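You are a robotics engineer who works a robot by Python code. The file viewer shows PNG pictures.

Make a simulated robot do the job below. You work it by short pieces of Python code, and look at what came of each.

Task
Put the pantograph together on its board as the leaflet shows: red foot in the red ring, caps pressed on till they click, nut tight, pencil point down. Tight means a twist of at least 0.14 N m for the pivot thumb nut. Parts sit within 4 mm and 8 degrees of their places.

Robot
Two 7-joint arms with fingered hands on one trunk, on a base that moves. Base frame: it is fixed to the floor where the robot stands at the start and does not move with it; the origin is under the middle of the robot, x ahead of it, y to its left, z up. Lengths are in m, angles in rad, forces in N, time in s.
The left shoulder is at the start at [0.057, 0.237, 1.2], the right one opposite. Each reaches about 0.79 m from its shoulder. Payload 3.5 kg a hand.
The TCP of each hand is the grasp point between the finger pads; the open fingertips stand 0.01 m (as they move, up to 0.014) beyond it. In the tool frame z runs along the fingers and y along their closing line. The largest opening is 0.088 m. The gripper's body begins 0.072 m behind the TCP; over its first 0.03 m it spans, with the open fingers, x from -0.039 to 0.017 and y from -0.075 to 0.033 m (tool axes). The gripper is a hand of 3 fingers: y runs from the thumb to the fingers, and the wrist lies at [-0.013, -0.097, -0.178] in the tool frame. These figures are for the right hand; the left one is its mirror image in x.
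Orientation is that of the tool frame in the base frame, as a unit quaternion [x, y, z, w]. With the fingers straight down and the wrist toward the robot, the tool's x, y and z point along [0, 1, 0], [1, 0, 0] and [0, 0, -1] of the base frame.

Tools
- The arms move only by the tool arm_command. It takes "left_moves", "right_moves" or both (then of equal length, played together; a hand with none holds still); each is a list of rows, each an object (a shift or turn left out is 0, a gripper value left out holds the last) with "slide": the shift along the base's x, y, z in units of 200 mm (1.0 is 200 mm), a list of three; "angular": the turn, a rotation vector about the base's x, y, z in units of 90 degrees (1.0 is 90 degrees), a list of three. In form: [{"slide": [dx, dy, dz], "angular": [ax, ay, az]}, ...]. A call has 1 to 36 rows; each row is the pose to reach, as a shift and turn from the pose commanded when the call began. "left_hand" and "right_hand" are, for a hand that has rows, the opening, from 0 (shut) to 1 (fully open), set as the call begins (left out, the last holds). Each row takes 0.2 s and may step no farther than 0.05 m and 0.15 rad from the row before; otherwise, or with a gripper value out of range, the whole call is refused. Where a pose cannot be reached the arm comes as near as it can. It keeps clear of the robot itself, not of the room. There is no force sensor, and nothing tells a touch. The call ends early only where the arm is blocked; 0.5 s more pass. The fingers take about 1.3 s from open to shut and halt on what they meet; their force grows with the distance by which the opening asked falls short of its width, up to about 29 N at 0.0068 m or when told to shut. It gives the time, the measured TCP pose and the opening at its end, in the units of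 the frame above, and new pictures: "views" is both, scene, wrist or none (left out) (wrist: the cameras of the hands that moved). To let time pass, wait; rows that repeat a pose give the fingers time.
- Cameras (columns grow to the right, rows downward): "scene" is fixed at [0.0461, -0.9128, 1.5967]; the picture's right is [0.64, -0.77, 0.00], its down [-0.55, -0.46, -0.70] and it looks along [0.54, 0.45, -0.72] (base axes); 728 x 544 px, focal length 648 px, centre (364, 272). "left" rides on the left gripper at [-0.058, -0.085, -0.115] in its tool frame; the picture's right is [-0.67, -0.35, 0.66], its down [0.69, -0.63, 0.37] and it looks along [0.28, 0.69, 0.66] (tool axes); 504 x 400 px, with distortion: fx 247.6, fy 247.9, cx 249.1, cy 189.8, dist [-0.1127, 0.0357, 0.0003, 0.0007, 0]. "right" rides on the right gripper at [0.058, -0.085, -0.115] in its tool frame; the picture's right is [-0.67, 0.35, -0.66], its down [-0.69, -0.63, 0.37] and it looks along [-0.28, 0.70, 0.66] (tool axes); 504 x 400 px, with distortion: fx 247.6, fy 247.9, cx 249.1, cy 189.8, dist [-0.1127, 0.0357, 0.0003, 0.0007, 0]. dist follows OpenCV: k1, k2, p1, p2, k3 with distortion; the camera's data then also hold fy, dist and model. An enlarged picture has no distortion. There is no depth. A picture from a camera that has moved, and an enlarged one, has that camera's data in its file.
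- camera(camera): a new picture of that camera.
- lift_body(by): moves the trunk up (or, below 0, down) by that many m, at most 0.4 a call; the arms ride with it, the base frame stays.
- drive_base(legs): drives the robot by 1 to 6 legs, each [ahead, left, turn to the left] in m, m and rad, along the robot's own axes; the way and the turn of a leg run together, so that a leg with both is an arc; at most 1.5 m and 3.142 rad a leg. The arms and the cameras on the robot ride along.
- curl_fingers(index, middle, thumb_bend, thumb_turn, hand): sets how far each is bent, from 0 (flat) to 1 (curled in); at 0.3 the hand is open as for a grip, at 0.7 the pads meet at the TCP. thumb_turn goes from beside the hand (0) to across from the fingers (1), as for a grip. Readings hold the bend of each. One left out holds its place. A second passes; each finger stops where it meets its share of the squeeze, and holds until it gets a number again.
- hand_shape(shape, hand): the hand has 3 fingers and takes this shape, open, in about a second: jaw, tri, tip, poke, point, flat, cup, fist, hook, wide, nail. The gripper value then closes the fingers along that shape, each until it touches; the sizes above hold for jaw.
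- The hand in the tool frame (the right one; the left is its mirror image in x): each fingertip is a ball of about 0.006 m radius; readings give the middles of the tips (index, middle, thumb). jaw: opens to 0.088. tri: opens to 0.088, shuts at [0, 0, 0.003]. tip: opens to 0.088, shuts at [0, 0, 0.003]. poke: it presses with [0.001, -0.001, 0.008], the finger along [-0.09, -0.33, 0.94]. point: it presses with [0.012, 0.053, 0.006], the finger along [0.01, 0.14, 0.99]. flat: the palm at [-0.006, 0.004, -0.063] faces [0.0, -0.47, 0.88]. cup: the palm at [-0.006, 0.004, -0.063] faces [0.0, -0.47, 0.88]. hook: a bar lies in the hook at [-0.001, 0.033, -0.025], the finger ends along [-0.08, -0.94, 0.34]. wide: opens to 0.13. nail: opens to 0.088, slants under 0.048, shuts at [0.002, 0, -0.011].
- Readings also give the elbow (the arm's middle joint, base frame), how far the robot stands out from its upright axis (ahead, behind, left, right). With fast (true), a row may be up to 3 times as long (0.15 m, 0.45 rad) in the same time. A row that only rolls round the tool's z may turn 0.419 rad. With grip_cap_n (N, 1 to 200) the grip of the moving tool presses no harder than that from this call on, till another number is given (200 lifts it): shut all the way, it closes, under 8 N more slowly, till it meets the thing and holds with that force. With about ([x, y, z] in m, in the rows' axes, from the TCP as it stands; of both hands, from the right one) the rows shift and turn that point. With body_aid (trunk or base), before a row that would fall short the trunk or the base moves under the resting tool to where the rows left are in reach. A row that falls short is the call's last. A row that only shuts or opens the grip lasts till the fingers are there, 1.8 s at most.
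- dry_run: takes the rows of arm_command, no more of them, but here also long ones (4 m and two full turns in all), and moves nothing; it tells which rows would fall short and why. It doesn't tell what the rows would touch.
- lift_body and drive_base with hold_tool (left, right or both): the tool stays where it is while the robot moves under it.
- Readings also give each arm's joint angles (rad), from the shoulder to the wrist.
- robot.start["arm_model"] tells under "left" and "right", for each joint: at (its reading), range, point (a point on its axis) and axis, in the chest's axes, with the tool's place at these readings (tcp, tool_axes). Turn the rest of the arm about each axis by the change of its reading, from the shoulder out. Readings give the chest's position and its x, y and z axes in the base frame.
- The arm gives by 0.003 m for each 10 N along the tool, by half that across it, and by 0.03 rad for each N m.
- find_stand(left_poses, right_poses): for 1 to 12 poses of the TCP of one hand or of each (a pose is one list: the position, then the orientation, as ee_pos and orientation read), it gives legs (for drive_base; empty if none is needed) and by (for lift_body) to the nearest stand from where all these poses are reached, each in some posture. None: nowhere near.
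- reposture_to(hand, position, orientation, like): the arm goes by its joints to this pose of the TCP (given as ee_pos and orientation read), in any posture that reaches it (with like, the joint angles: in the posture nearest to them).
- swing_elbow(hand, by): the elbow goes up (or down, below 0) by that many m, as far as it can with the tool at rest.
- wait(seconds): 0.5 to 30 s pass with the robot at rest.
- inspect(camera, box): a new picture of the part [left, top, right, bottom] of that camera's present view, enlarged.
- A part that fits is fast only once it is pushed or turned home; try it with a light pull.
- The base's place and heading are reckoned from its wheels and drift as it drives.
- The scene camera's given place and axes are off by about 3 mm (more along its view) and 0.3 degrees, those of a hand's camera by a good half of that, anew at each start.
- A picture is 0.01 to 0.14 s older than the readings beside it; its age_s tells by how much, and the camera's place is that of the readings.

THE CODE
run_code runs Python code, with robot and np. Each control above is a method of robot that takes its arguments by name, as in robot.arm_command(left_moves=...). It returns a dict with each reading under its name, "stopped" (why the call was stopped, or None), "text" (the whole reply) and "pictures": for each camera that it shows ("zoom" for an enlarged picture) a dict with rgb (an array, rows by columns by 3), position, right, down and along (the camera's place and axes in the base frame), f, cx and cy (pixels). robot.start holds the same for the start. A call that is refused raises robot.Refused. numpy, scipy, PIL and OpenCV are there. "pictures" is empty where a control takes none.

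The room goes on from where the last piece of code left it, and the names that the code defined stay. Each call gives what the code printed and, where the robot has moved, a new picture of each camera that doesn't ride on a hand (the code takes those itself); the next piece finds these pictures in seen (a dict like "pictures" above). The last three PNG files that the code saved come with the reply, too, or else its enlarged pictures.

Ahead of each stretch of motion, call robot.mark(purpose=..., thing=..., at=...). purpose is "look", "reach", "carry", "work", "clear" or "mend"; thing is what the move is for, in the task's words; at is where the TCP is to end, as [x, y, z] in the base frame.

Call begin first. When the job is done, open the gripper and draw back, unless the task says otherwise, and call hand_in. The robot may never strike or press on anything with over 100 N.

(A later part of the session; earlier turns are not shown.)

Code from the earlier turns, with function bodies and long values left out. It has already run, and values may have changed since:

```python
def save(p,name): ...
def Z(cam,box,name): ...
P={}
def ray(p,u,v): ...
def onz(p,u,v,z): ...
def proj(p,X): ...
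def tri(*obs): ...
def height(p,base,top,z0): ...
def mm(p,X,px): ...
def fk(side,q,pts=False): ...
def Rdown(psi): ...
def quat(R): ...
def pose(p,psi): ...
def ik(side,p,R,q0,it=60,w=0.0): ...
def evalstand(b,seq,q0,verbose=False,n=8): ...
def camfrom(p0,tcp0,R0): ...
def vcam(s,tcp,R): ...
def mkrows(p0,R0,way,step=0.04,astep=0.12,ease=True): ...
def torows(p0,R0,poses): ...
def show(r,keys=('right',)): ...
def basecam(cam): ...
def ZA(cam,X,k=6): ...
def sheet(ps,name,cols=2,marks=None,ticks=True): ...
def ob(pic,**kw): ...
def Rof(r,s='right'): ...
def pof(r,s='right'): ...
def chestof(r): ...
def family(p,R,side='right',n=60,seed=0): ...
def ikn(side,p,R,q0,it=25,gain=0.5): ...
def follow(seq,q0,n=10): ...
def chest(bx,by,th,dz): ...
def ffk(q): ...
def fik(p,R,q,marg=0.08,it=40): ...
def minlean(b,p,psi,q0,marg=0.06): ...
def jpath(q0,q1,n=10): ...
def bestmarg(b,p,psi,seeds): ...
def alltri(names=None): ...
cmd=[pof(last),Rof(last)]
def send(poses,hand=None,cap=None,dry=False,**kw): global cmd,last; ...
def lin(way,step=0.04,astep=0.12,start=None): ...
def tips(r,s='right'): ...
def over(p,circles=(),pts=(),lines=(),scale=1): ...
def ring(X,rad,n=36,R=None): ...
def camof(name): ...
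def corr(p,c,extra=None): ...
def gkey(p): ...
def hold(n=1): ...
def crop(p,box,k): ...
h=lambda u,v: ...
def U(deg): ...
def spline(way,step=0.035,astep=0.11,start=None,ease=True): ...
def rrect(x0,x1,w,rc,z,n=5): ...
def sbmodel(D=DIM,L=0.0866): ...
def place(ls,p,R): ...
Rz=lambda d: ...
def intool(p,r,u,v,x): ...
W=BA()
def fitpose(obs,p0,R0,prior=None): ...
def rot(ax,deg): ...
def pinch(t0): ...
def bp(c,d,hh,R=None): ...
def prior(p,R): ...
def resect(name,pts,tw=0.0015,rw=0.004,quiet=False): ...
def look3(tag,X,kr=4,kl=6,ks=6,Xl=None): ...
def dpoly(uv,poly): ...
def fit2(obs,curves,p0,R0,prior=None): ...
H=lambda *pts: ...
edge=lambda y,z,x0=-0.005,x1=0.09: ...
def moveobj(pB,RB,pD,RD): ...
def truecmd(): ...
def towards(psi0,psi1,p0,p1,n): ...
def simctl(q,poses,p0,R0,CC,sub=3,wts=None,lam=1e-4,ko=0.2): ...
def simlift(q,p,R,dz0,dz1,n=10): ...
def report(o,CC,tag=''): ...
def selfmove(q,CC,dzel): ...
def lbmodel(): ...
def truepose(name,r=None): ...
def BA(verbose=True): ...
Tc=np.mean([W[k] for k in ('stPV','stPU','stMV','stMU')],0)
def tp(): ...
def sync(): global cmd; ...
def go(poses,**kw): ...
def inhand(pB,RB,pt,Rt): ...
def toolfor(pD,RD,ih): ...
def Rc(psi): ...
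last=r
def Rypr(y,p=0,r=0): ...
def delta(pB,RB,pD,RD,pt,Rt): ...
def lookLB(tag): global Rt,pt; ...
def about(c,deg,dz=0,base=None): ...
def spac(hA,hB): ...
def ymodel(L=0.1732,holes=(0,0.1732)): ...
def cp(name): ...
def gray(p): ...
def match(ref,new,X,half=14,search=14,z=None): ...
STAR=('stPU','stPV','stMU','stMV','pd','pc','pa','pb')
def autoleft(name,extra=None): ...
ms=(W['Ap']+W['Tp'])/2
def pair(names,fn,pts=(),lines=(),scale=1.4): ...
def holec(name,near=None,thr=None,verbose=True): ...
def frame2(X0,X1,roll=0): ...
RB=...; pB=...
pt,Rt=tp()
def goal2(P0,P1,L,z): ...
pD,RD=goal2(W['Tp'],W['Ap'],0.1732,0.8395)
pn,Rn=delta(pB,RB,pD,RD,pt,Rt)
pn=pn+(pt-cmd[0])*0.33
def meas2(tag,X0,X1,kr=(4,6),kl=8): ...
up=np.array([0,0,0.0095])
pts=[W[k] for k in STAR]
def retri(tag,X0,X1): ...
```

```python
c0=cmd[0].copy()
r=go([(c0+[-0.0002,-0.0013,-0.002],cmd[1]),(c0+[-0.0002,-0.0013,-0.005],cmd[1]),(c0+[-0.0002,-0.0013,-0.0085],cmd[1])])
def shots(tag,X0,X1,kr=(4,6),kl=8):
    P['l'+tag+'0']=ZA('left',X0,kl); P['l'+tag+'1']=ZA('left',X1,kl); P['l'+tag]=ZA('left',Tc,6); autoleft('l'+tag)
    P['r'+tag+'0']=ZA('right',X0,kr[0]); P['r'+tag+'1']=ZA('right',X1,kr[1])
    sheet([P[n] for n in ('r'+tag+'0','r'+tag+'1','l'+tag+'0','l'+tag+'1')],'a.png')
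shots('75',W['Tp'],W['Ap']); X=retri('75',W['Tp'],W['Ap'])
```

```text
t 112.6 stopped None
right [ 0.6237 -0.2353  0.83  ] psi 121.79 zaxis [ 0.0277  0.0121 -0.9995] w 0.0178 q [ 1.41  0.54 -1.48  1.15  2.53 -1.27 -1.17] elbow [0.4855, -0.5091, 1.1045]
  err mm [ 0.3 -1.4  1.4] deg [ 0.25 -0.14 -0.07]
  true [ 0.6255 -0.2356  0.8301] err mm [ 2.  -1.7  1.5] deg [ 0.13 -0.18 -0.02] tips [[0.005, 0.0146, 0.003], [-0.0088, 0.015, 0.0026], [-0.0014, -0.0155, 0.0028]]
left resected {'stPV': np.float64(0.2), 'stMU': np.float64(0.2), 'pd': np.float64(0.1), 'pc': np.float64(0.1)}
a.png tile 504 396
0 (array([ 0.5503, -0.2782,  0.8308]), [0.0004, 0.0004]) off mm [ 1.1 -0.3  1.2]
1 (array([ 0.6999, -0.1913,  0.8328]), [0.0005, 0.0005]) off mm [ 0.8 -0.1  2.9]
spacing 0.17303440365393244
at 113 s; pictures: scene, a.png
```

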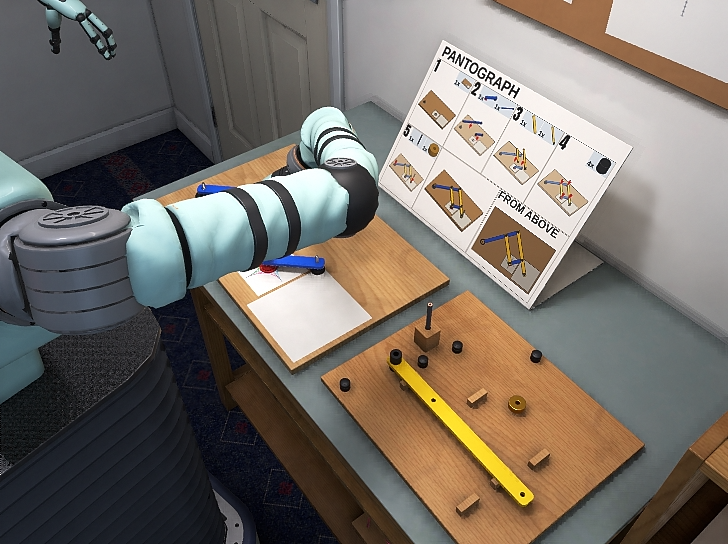

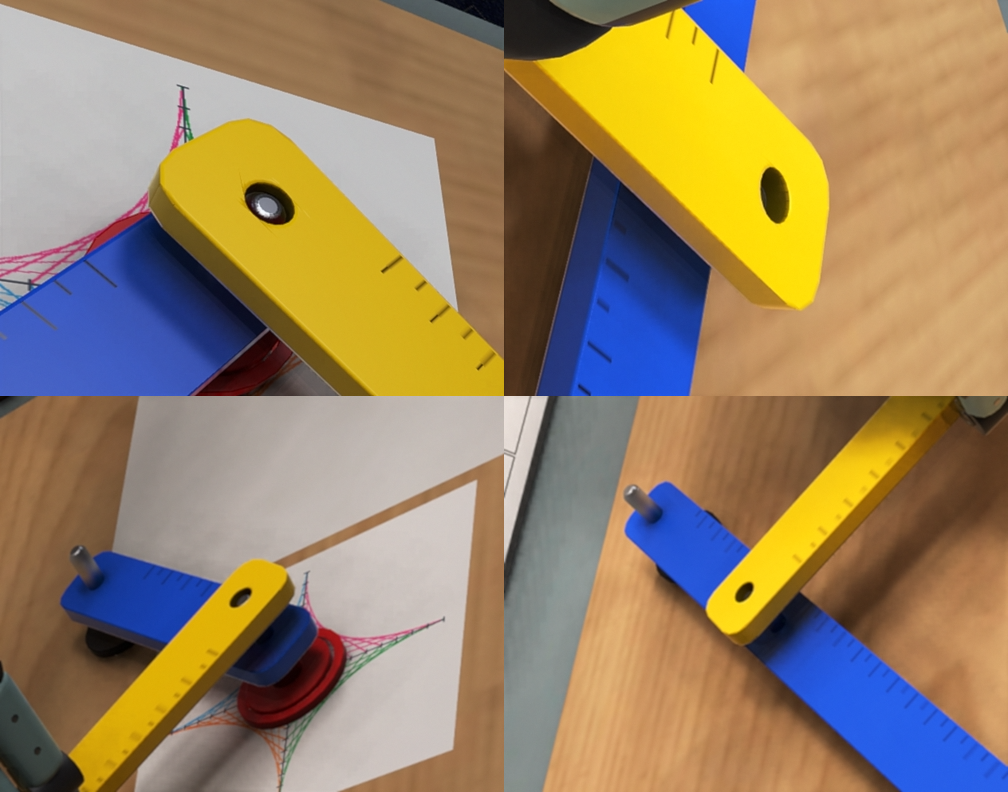

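```python
c0=cmd[0].copy()
r=go([(c0+[-0.0003,0,-0.0035],cmd[1]),(c0+[-0.0004,0,-0.007],cmd[1]),(c0+[-0.0004,0,-0.0102],cmd[1])])
shots('76',W['Tp']-[0,0,.006],W['Ap']-[0,0,.006])
```

```text
t 113.5 stopped None
right [ 0.622  -0.2347  0.8179] psi 121.79 zaxis [ 0.0308  0.0088 -0.9995] w 0.0179 q [ 1.39  0.53 -1.48  1.13  2.52 -1.26 -1.18] elbow [0.4846, -0.5036, 1.1019]
  err mm [-1.  -0.8 -0.5] deg [ 0.06 -0.31 -0.07]
  true [ 0.6239 -0.2354  0.8186] err mm [ 0.9 -1.5  0.1] deg [ 0.26 -0.21 -0.  ] tips [[0.005, 0.0146, 0.003], [-0.0088, 0.015, 0.0026], [-0.0014, -0.0155, 0.0028]]
left resected {'stPV': np.float64(0.1), 'stMU': np.float64(0.2), 'stMV': np.float64(0.1), 'pd': np.float64(0.0), 'pc': np.float64(0.1)}
a.png tile 504 396
at 114 s; pictures: scene, a.png
```

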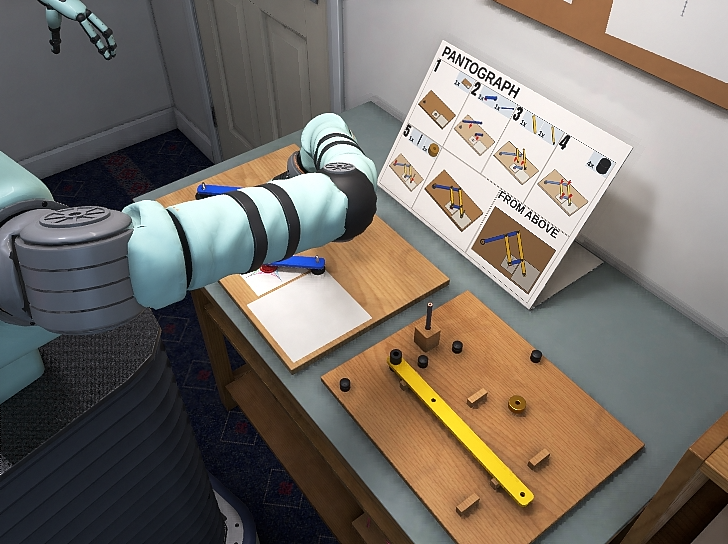

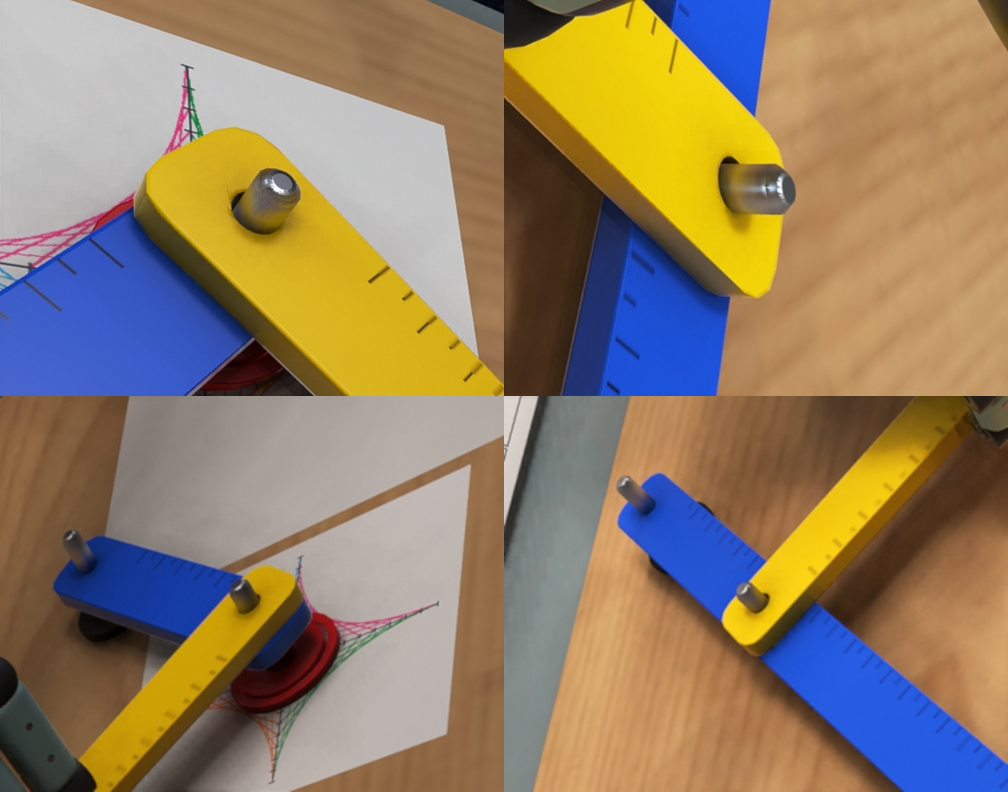

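```python
dl=(W['lyC']-W['lyB']); dl[2]=0; dl/=np.linalg.norm(dl); psL=np.degrees(np.arctan2(dl[1],dl[0]))-90
gl=W['lyB']+dl*0.143; gl[2]=0.8100; print(gl,psL,W['lyB'],W['lyC'],W['lyP'])
P['s76a']=ZA('scene',W['lyP']-[0,0.03,0.02],6);P['s76b']=ZA('scene',gl-[0,0.05,0],3.5)
ymL=ymodel(0.2598,(0,0.1732)); RL=Rypr(psL+90); L=place(ymL,W['lyB'],RL)+[ring(W['lyP'],0.009)]
save(over(cp('s76a'),lines=L,scale=2),'a.png');save(over(cp('s76b'),lines=L,pts=[gl],scale=2),'b.png')
q0=np.array(last['right_joint angles']); CC=chestof(last)
way=[(cmd[0]+[0,0,0.03],cmd[1],0.015),(cmd[0]+[-0.005,-0.03,0.075],Rdown(112)),((0.56,-0.48,0.93),Rdown(55)),((0.51,-0.66,0.90),Rdown(-3)),(gl+[0,0,0.035],Rdown(psL),0.025)]
ps=spline(way); print(len(ps)); o=simctl(q0,ps,cmd[0],cmd[1],CC); report(o,CC,'reach')
ml=W['Bp']+(W['Cp']-W['Bp'])/np.linalg.norm(W['Cp']-W['Bp'])*0.143
st=(gl,Rdown(psL)); o1=simctl(o[-1][0],lin([st],start=ps[-1]),ps[-1][0],ps[-1][1],CC)
way2=[(gl+[0,0,0.05],Rdown(psL),0.02),((0.50,-0.67,0.925),Rdown(-5)),((0.55,-0.52,0.94),Rdown(55)),(ml+[0,-0.02,0.06],Rdown(112)),(ml+[0,0,0.015],Rdown(120),0.02)]
ps2=spline(way2,start=st); o2=simctl(o1[-1][0],ps2,st[0],st[1],CC); report(o2,CC,'carry'); print(ml)
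```

```text
[ 0.4938 -0.6925  0.81  ] -13.853160787042214 [ 0.4596 -0.8313  0.8123] [ 0.5011 -0.6629  0.8123] [ 0.5221 -0.5786  0.8278]
25
reach end [ 1.33  1.91 -2.03  2.12  0.41 -0.52  1.84] maxerr 0.000 minmarg [1.45 0.57 0.54 0.32 0.32 1.57 1.16] maxstep 0.26 elbow z min 1.11
carry end [ 1.39  0.81 -1.51  1.29  2.64 -1.33 -1.24] maxerr 0.000 minmarg [1.49 0.48 0.52 0.29 0.22 1.53 1.01] maxstep 0.36 elbow z min 1.13
[ 0.622  -0.3352  0.8298]
at 114 s; pictures: a.png, b.png
```

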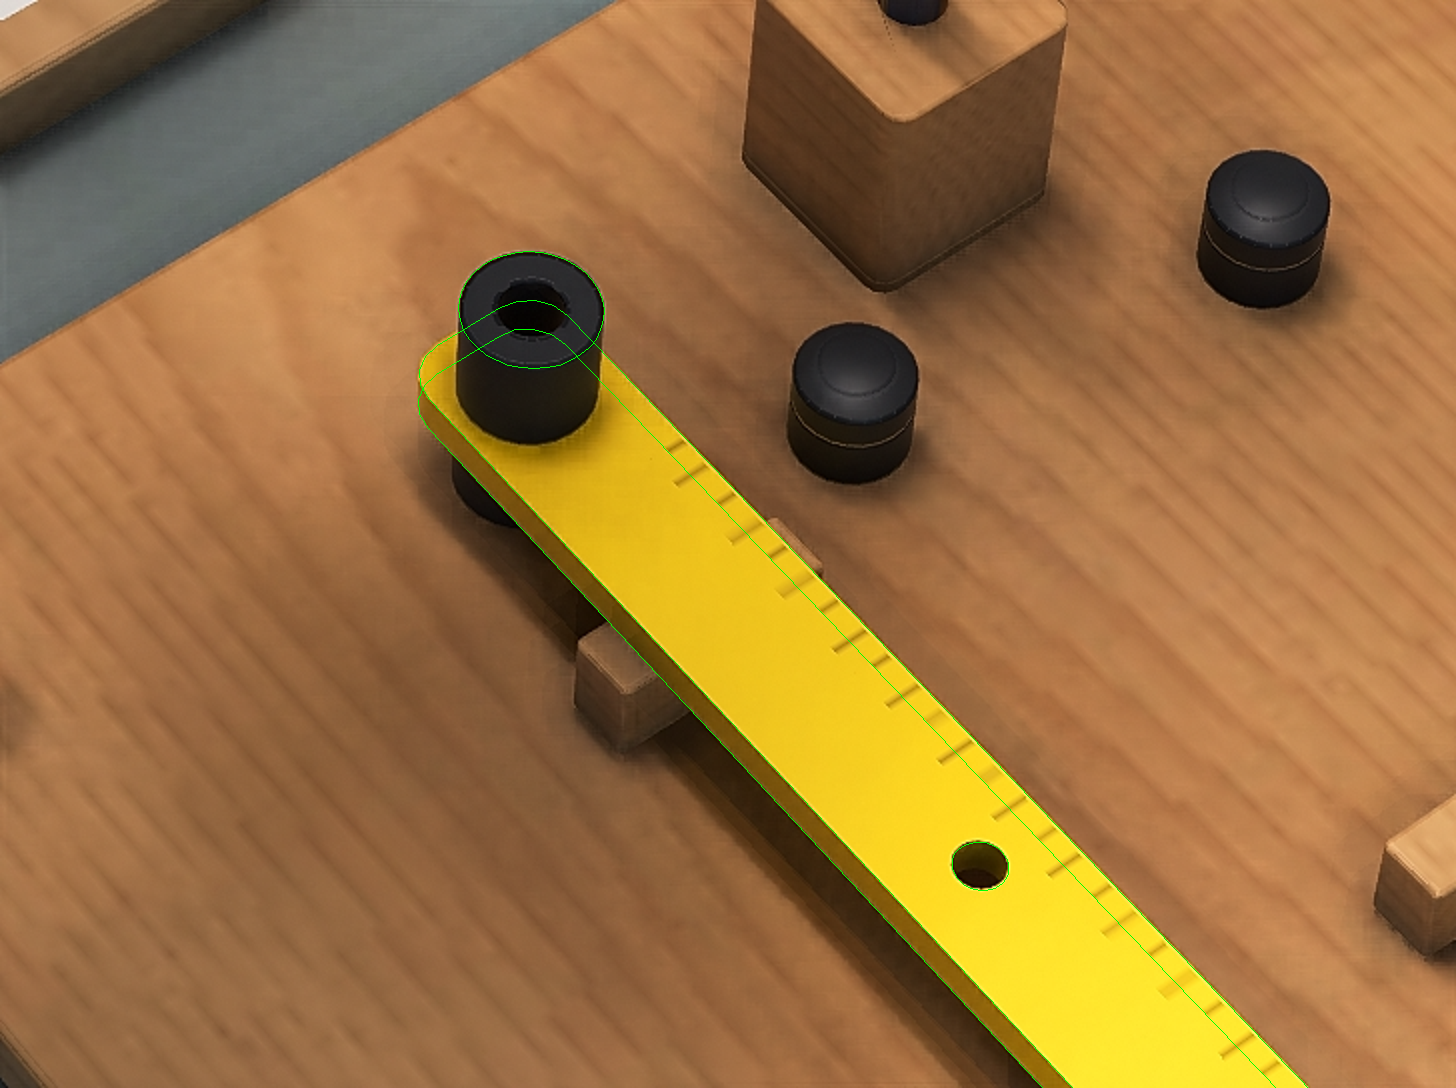

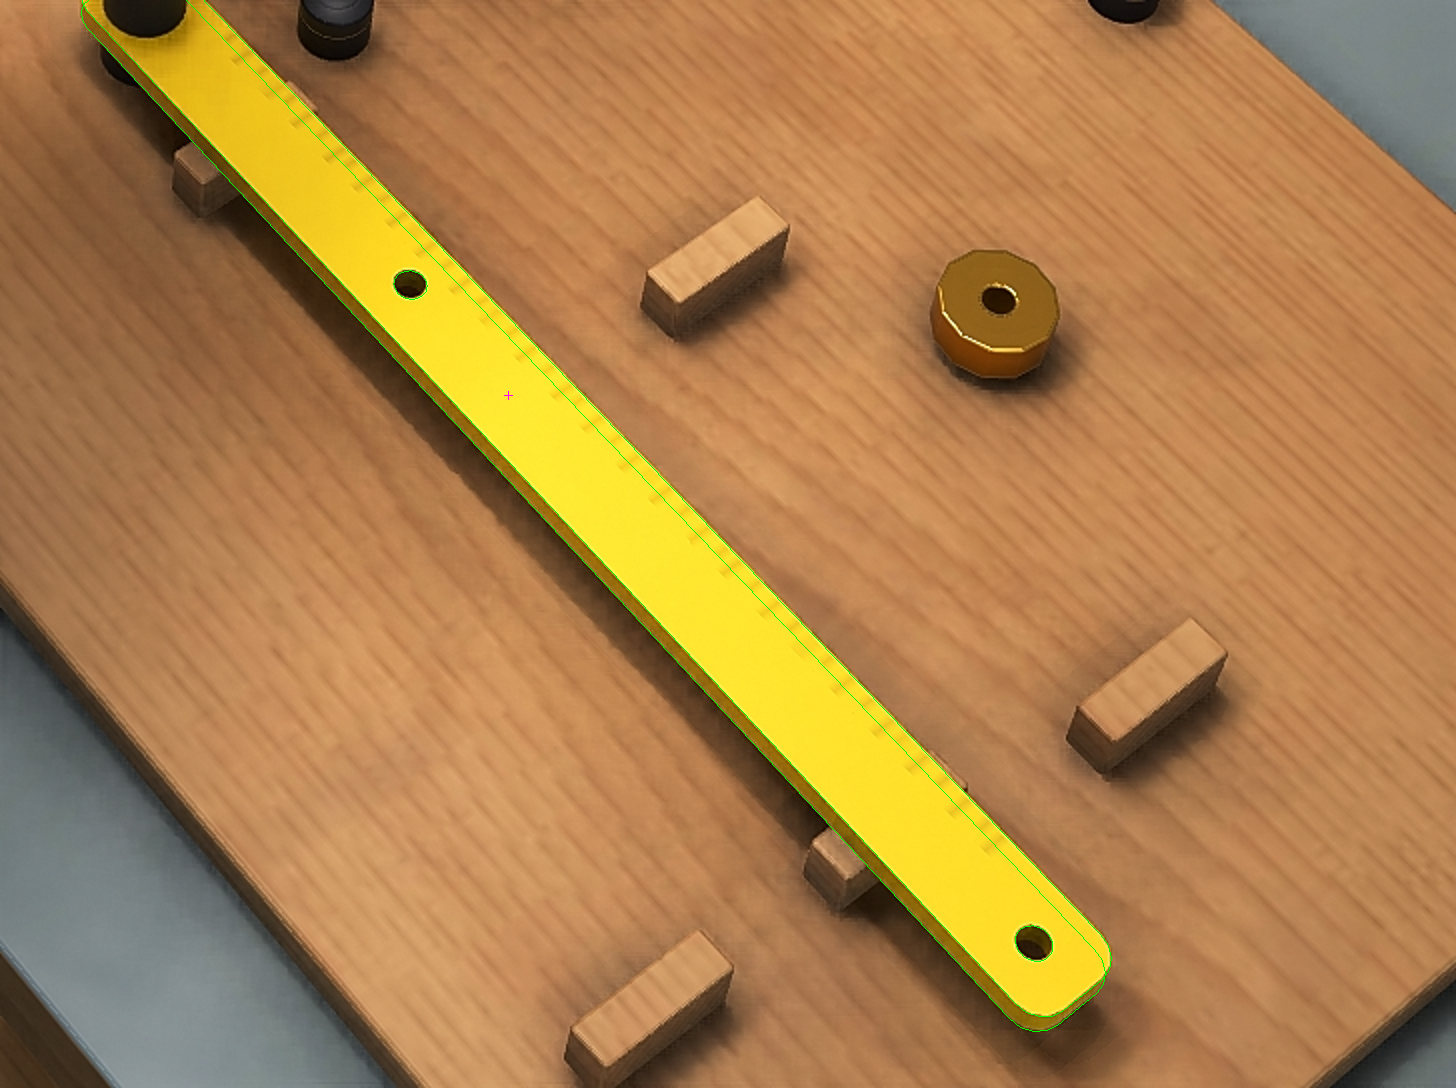

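```python
gl=W['lyB']+dl*0.144; gl[2]=0.8100
robot.mark(purpose='clear',thing='short yellow bar',at=[float(v) for v in cmd[0]+[0,0,0.03]])
r=go(hold(2)+lin([(cmd[0]+[0,0,0.03],cmd[1],0.015)]),hand=0.38)
P['l77']=ZA('left',ms+[0,-0.03,0],3.5); autoleft('l77'); P['r77']=robot.camera(camera='right')['pictures']['right']
save(over(cp('l77'),pts=[W[k] for k in ('Tp','Ap','Bp','Cp')],scale=2),'a.png');save(over(P['r77'],scale=2),'b.png')
robot.mark(purpose='reach',thing='long yellow bar',at=[float(v) for v in gl])
way=[(cmd[0]+[-0.005,-0.03,0.045],Rdown(112)),((0.56,-0.48,0.93),Rdown(55)),((0.51,-0.66,0.90),Rdown(-3)),(gl+[0,0,0.025],Rdown(psL),0.025)]
ps=spline(way); t=send(ps,dry=True)
if 'every row' in t:
    r=go(ps); P['r78']=ZA('right',gl+dl*0.02,2.0)
    save(over(cp('r78'),lines=L,pts=[gl],scale=2),'c.png')
```

```text
t 115.8 stopped None
right [ 0.6223 -0.2348  0.8488] psi 121.79 zaxis [ 0.0308  0.0088 -0.9995] w 0.0314 q [ 1.43  0.57 -1.46  1.2   2.53 -1.29 -1.12] elbow [0.4887, -0.5119, 1.1147]
  err mm [-0.7 -0.9  0.4] deg [ 0.06 -0.31 -0.07]
  true [ 0.6237 -0.234   0.8511] err mm [ 0.6 -0.1  2.6] deg [ 0.26 -0.17 -0.01] tips [[0.0049, 0.0226, 0.0033], [-0.0105, 0.0222, 0.0039], [0.0, -0.0228, 0.0032]]
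left resected {'stPV': np.float64(0.5), 'stMU': np.float64(0.2), 'stMV': np.float64(0.2), 'pd': np.float64(0.2), 'pc': np.float64(0.1)}
23 every row is in reach
right fingertips at the last pose, as now bent (base frame): [[0.516, -0.693, 0.832], [0.512, -0.708, 0.832], [0.471, -0.687, 0.833]]
t 121.3 stopped None
right [ 0.4929 -0.6912  0.8318] psi -13.81 zaxis [-0.0003 -0.0028 -1.    ] w 0.0314 q [ 1.13  1.86 -1.86  2.1   0.34 -0.56  1.94] elbow [0.2256, -0.7449, 1.2361]
  err mm [-1.2  0.3 -3.2] deg [-0.16  0.02  0.05]
  true [ 0.4941 -0.6907  0.8311] err mm [ 0.1  0.8 -3.9] deg [-0.16  0.07  0.16] tips [[0.0049, 0.0226, 0.0033], [-0.0105, 0.0222, 0.0039], [0.0, -0.0228, 0.0032]]
at 121 s; pictures: scene, a.png, b.png, c.png
```

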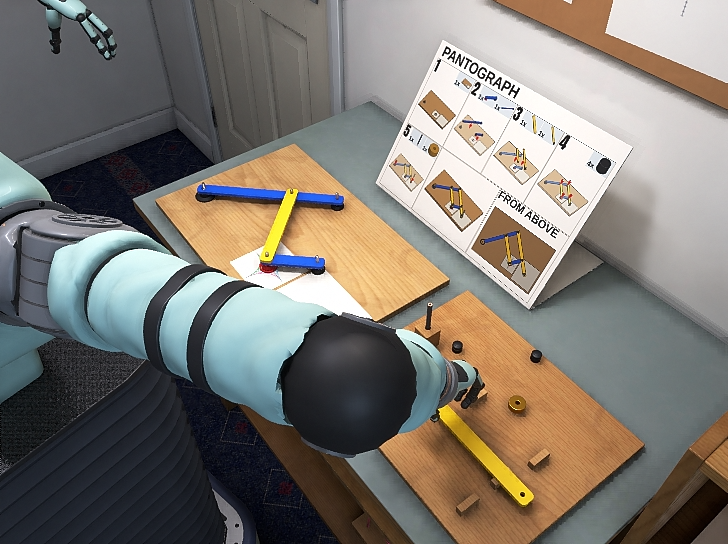

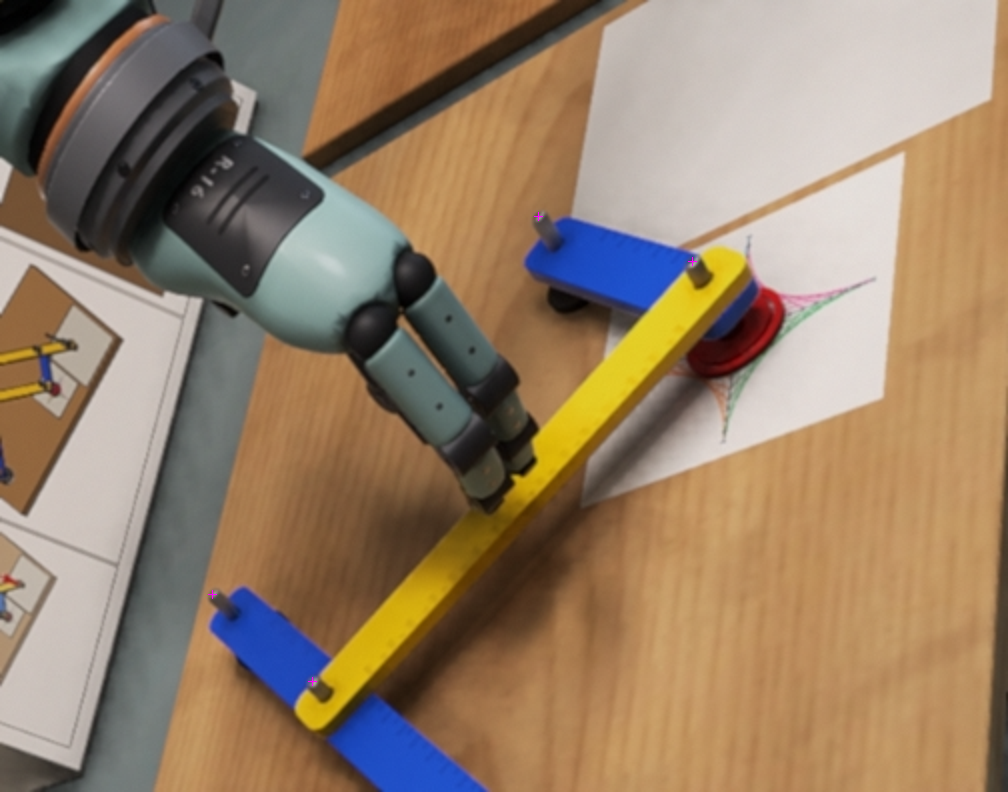

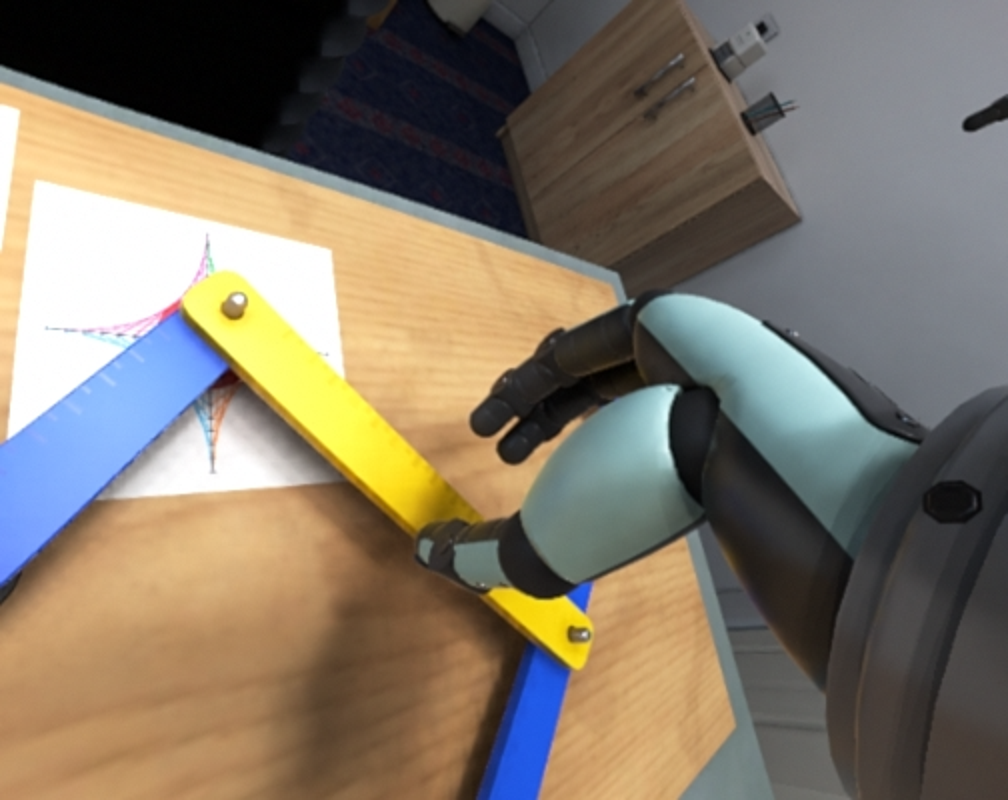

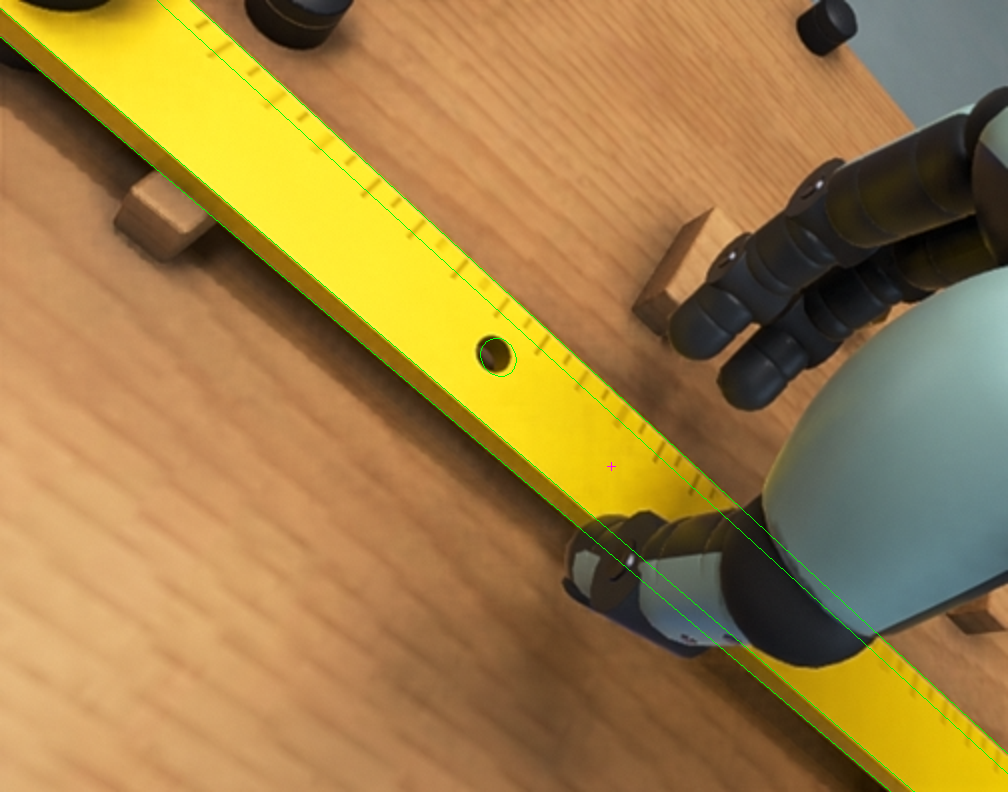

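```python
r=go([(gl+[0,0,0.012],Rdown(psL)),(gl+[0,0,0.004],Rdown(psL)),(gl,Rdown(psL))])
P['r79']=ZA('right',gl+dl*0.02,2.0)
save(over(cp('r79'),lines=L,pts=[gl],scale=2),'a.png')
P['s79']=ZA('scene',(W['Bp']+W['Tp'])/2,3.6);P['l79']=ZA('left',(W['Bp']+W['Tp'])/2+[0,-0.01,0],3.8); autoleft('l79')
pp=[W[k] for k in ('Tp','Ap','Bp','Cp')]
save(over(cp('s79'),pts=pp,scale=2),'b.png');save(over(cp('l79'),pts=pp,scale=2),'c.png')
```

```text
t 122.2 stopped None
right [ 0.4926 -0.693   0.809 ] psi -13.81 zaxis [-0.0003 -0.0028 -1.    ] w 0.0314 q [ 1.06  1.79 -1.85  2.06  0.22 -0.56  2.06] elbow [0.2414, -0.7476, 1.2234]
  err mm [-1.5 -1.5 -1. ] deg [-0.16  0.02  0.05]
  true [ 0.4928 -0.6932  0.8101] err mm [-1.3 -1.7  0.1] deg [-0.17 -0.01  0.08] tips [[0.0049, 0.0226, 0.0033], [-0.0105, 0.0222, 0.0039], [0.0, -0.0228, 0.0032]]
left resected {'stPV': np.float64(0.2), 'stMV': np.float64(0.2)}
at 122 s; pictures: scene, a.png, b.png, c.png
```

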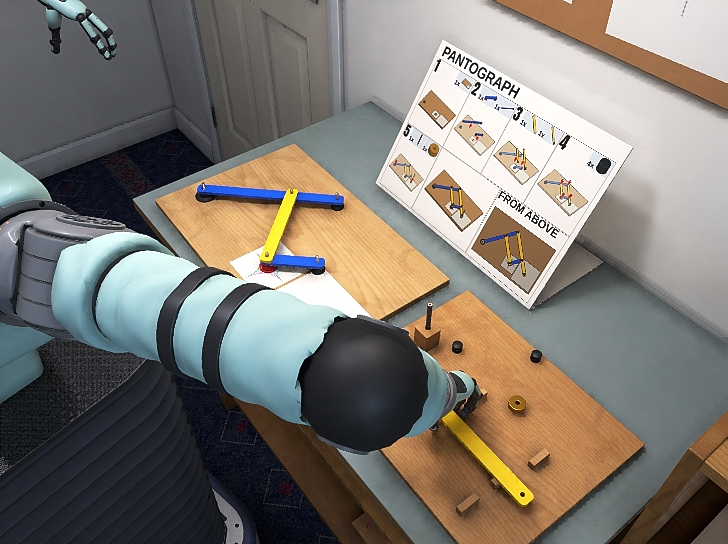

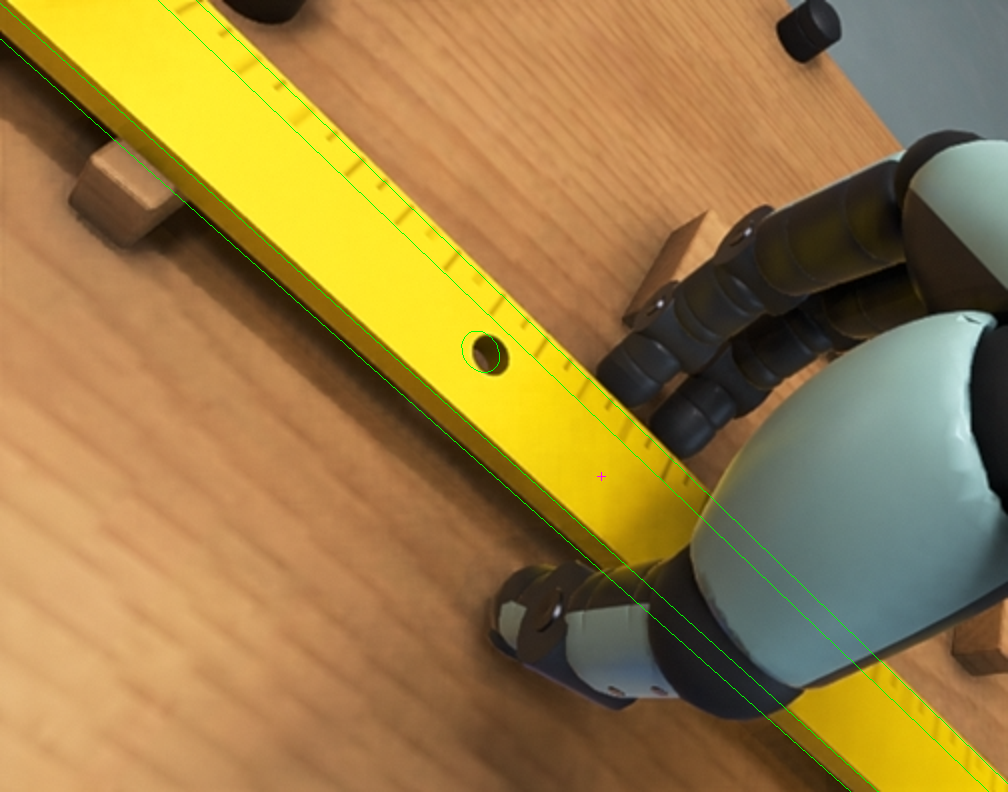

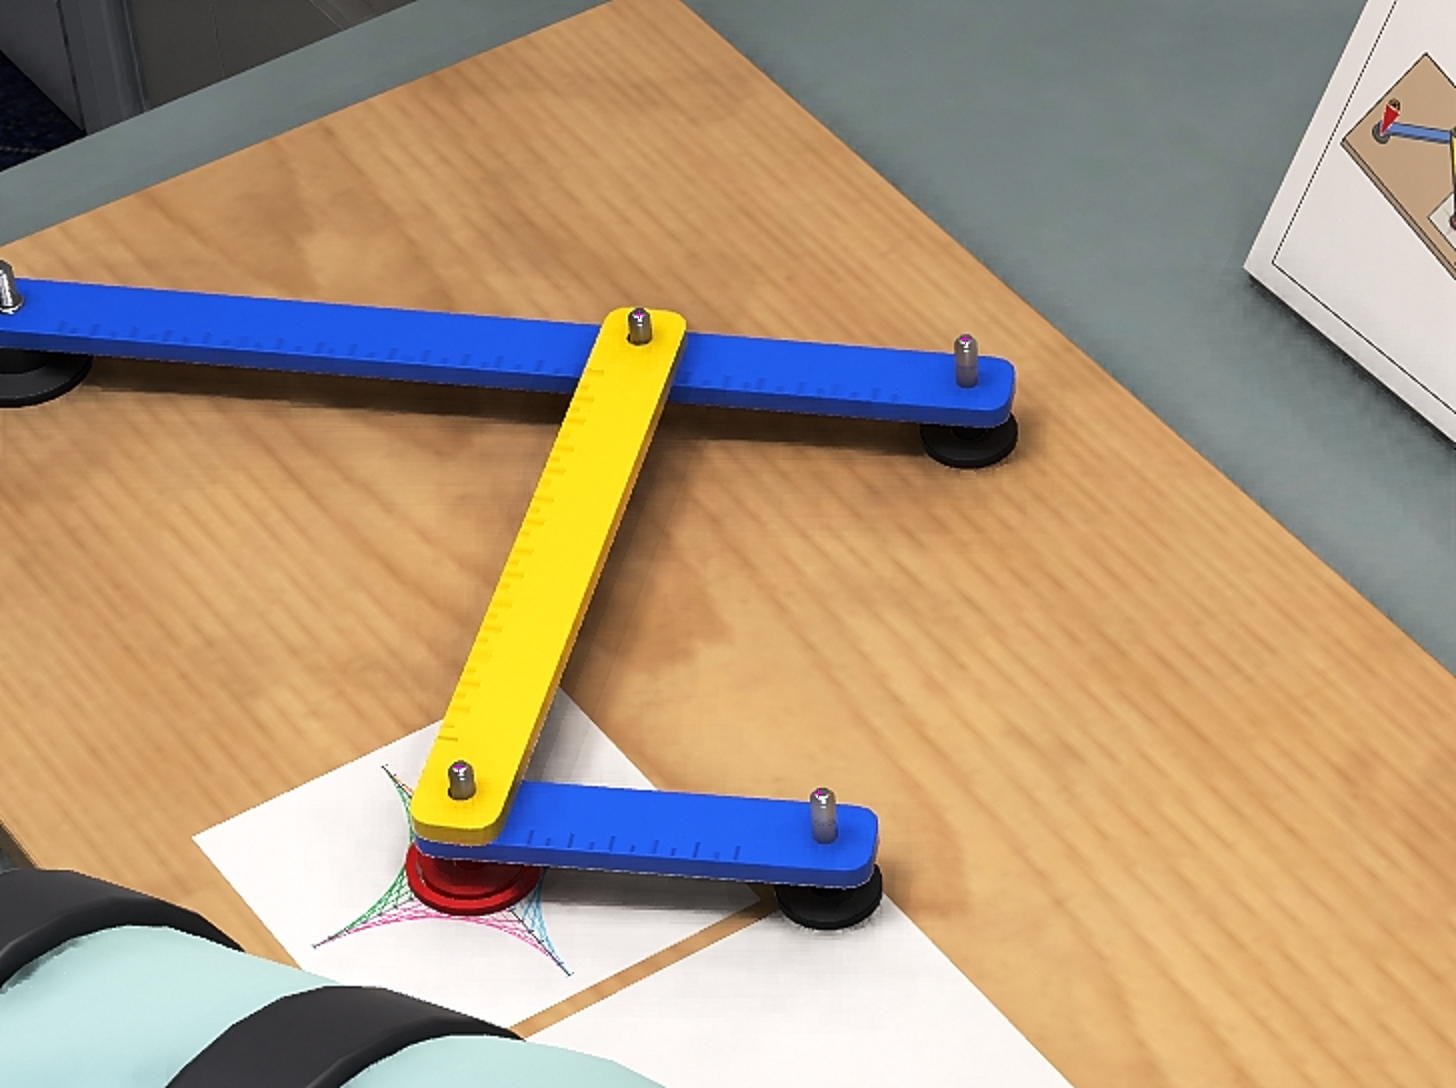

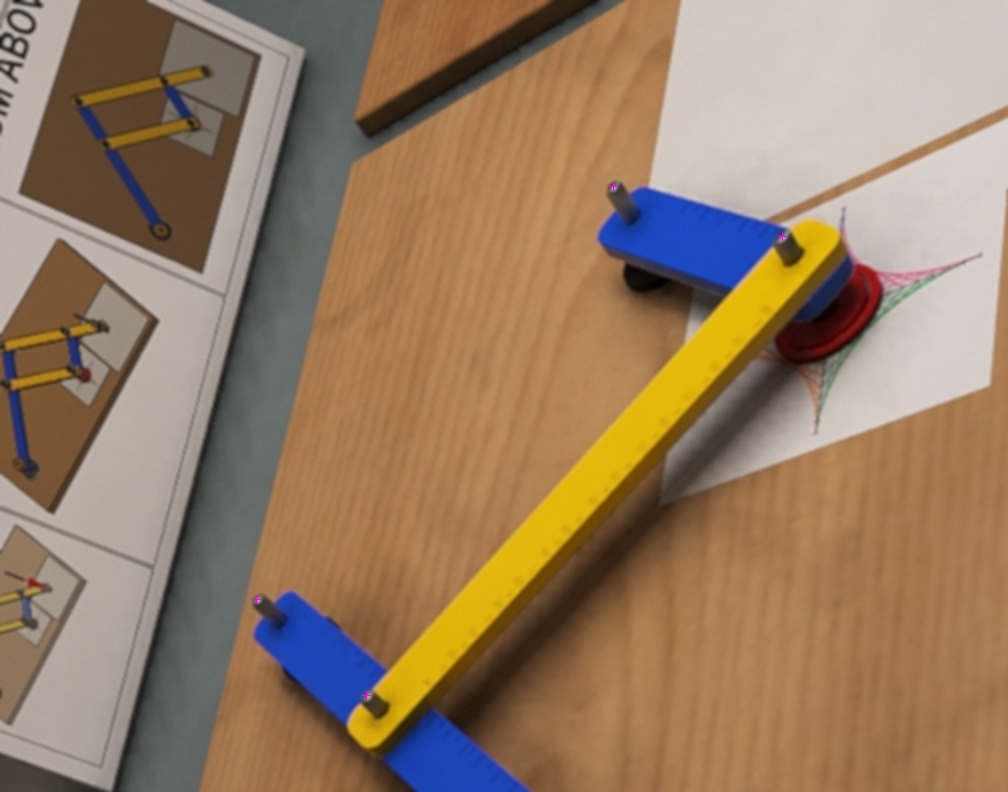

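```python
r=go(hold(1),hand=0.0,cap=7)
if 0.014<r['right_grip_width']<0.022:
    robot.mark(purpose='carry',thing='long yellow bar',at=[float(ml[0]),float(ml[1]),0.82])
    r=go(lin([(cmd[0]+[0,0,0.02],cmd[1],0.01),(cmd[0]+[0,0,0.05],cmd[1],0.016)]))
P['r80']=robot.camera(camera='right')['pictures']['right']
pt,Rt=tp(); Lp=place(ymL,W['lyB']+[0,0,0.05],RL)
save(over(cp('r80'),lines=[np.linspace(l[i],l[i+1],12) for l in Lp for i in range(len(l)-1)],scale=2),'a.png')
```

```text
t 123.3 stopped None
right [ 0.4929 -0.6929  0.8091] psi -13.81 zaxis [-0.0003 -0.0028 -1.    ] w 0.0185 q [ 1.06  1.79 -1.85  2.06  0.23 -0.56  2.06] elbow [0.2414, -0.7476, 1.2234]
  err mm [-1.2 -1.4 -0.9] deg [-0.16  0.02  0.05]
  true [ 0.4931 -0.6931  0.8101] err mm [-1.  -1.6  0.1] deg [-0.16 -0.    0.08] tips [[0.0046, 0.0153, 0.0027], [-0.0101, 0.0136, 0.0041], [0.0002, -0.0162, 0.0022]]
t 124.5 stopped None
right [ 0.494  -0.6902  0.8598] psi -13.81 zaxis [-0.0003 -0.0028 -1.    ] w 0.0171 q [ 1.16  1.92 -1.82  2.14  0.52 -0.55  1.76] elbow [0.214, -0.7468, 1.2484]
  err mm [-0.1  1.3 -0.2] deg [-0.16  0.02  0.05]
  true [ 0.4972 -0.6906  0.8593] err mm [ 3.2  0.9 -0.7] deg [-0.13  0.03  0.1 ] tips [[0.0047, 0.0138, 0.0026], [-0.0087, 0.0137, 0.0034], [0.0002, -0.0159, 0.0032]]
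at 125 s; pictures: scene, a.png
```

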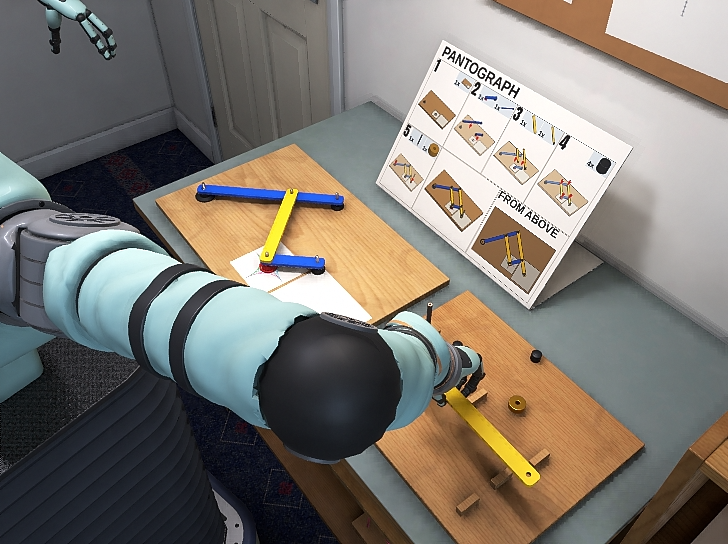

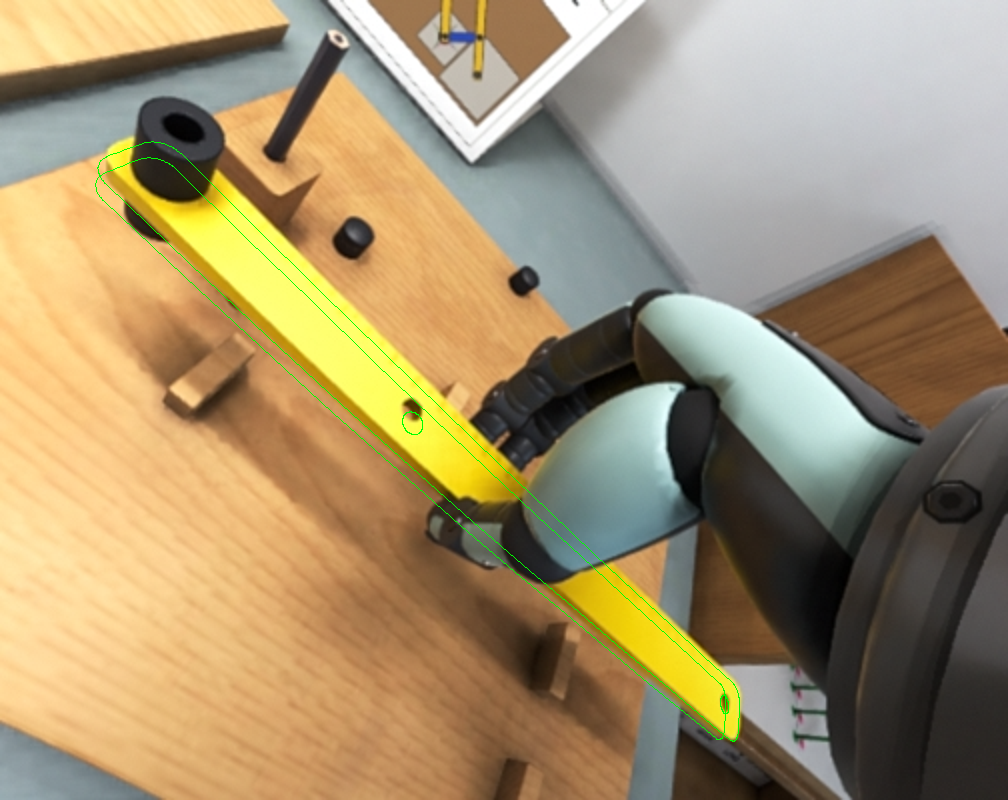

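```python
d_=W['Bp']-W['Cp']; psZ=np.degrees(np.arctan2(d_[1],d_[0]))+90
ml=W['Bp']-d_/np.linalg.norm(d_)*0.143; print(psZ,ml)
way2=[((0.498,-0.675,0.92),Rdown(-8)),((0.55,-0.52,0.94),Rdown(55)),(ml+[0,-0.02,0.06],Rdown(112)),(ml+[0,0.001,0.017],Rdown(psZ),0.02)]
ps=spline(way2,astep=0.09); t=send(ps,dry=True)
if 'every row' in t:
    r=go(ps)
    P['r81']=robot.camera(camera='right')['pictures']['right']
    P['l81']=ZA('left',ml+[0,0.02,0],3.2); autoleft('l81')
    save(over(P['r81'],scale=2),'a.png');save(over(cp('l81'),pts=pp,scale=2),'b.png')
```

```text
119.93248813931221 [ 0.622  -0.3352  0.8298]
28 every row is in reach
right fingertips at the last pose, as now bent (base frame): [[0.61, -0.326, 0.844], [0.622, -0.319, 0.843], [0.629, -0.349, 0.844]]
t 130.7 stopped None
right [ 0.6243 -0.3323  0.8486] psi 120.13 zaxis [ 0.0054 -0.0048 -1.    ] w 0.0085 q [ 1.34  0.78 -1.41  1.28  2.56 -1.39 -1.17] elbow [0.4691, -0.5804, 1.1171]
  err mm [2.3 1.9 1.8] deg [-0.27 -0.31  0.2 ]
  true [ 0.6246 -0.3342  0.8493] err mm [2.6 0.  2.5] deg [-0.2  -0.36  0.21] tips [[0.0044, 0.0069, 0.0018], [-0.0087, 0.006, 0.0023], [0.0001, -0.0043, 0.0002]]
left resected {'stMU': np.float64(0.0), 'stMV': np.float64(0.3), 'pd': np.float64(0.2), 'pc': np.float64(0.3)}
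at 131 s; pictures: scene, a.png, b.png
```

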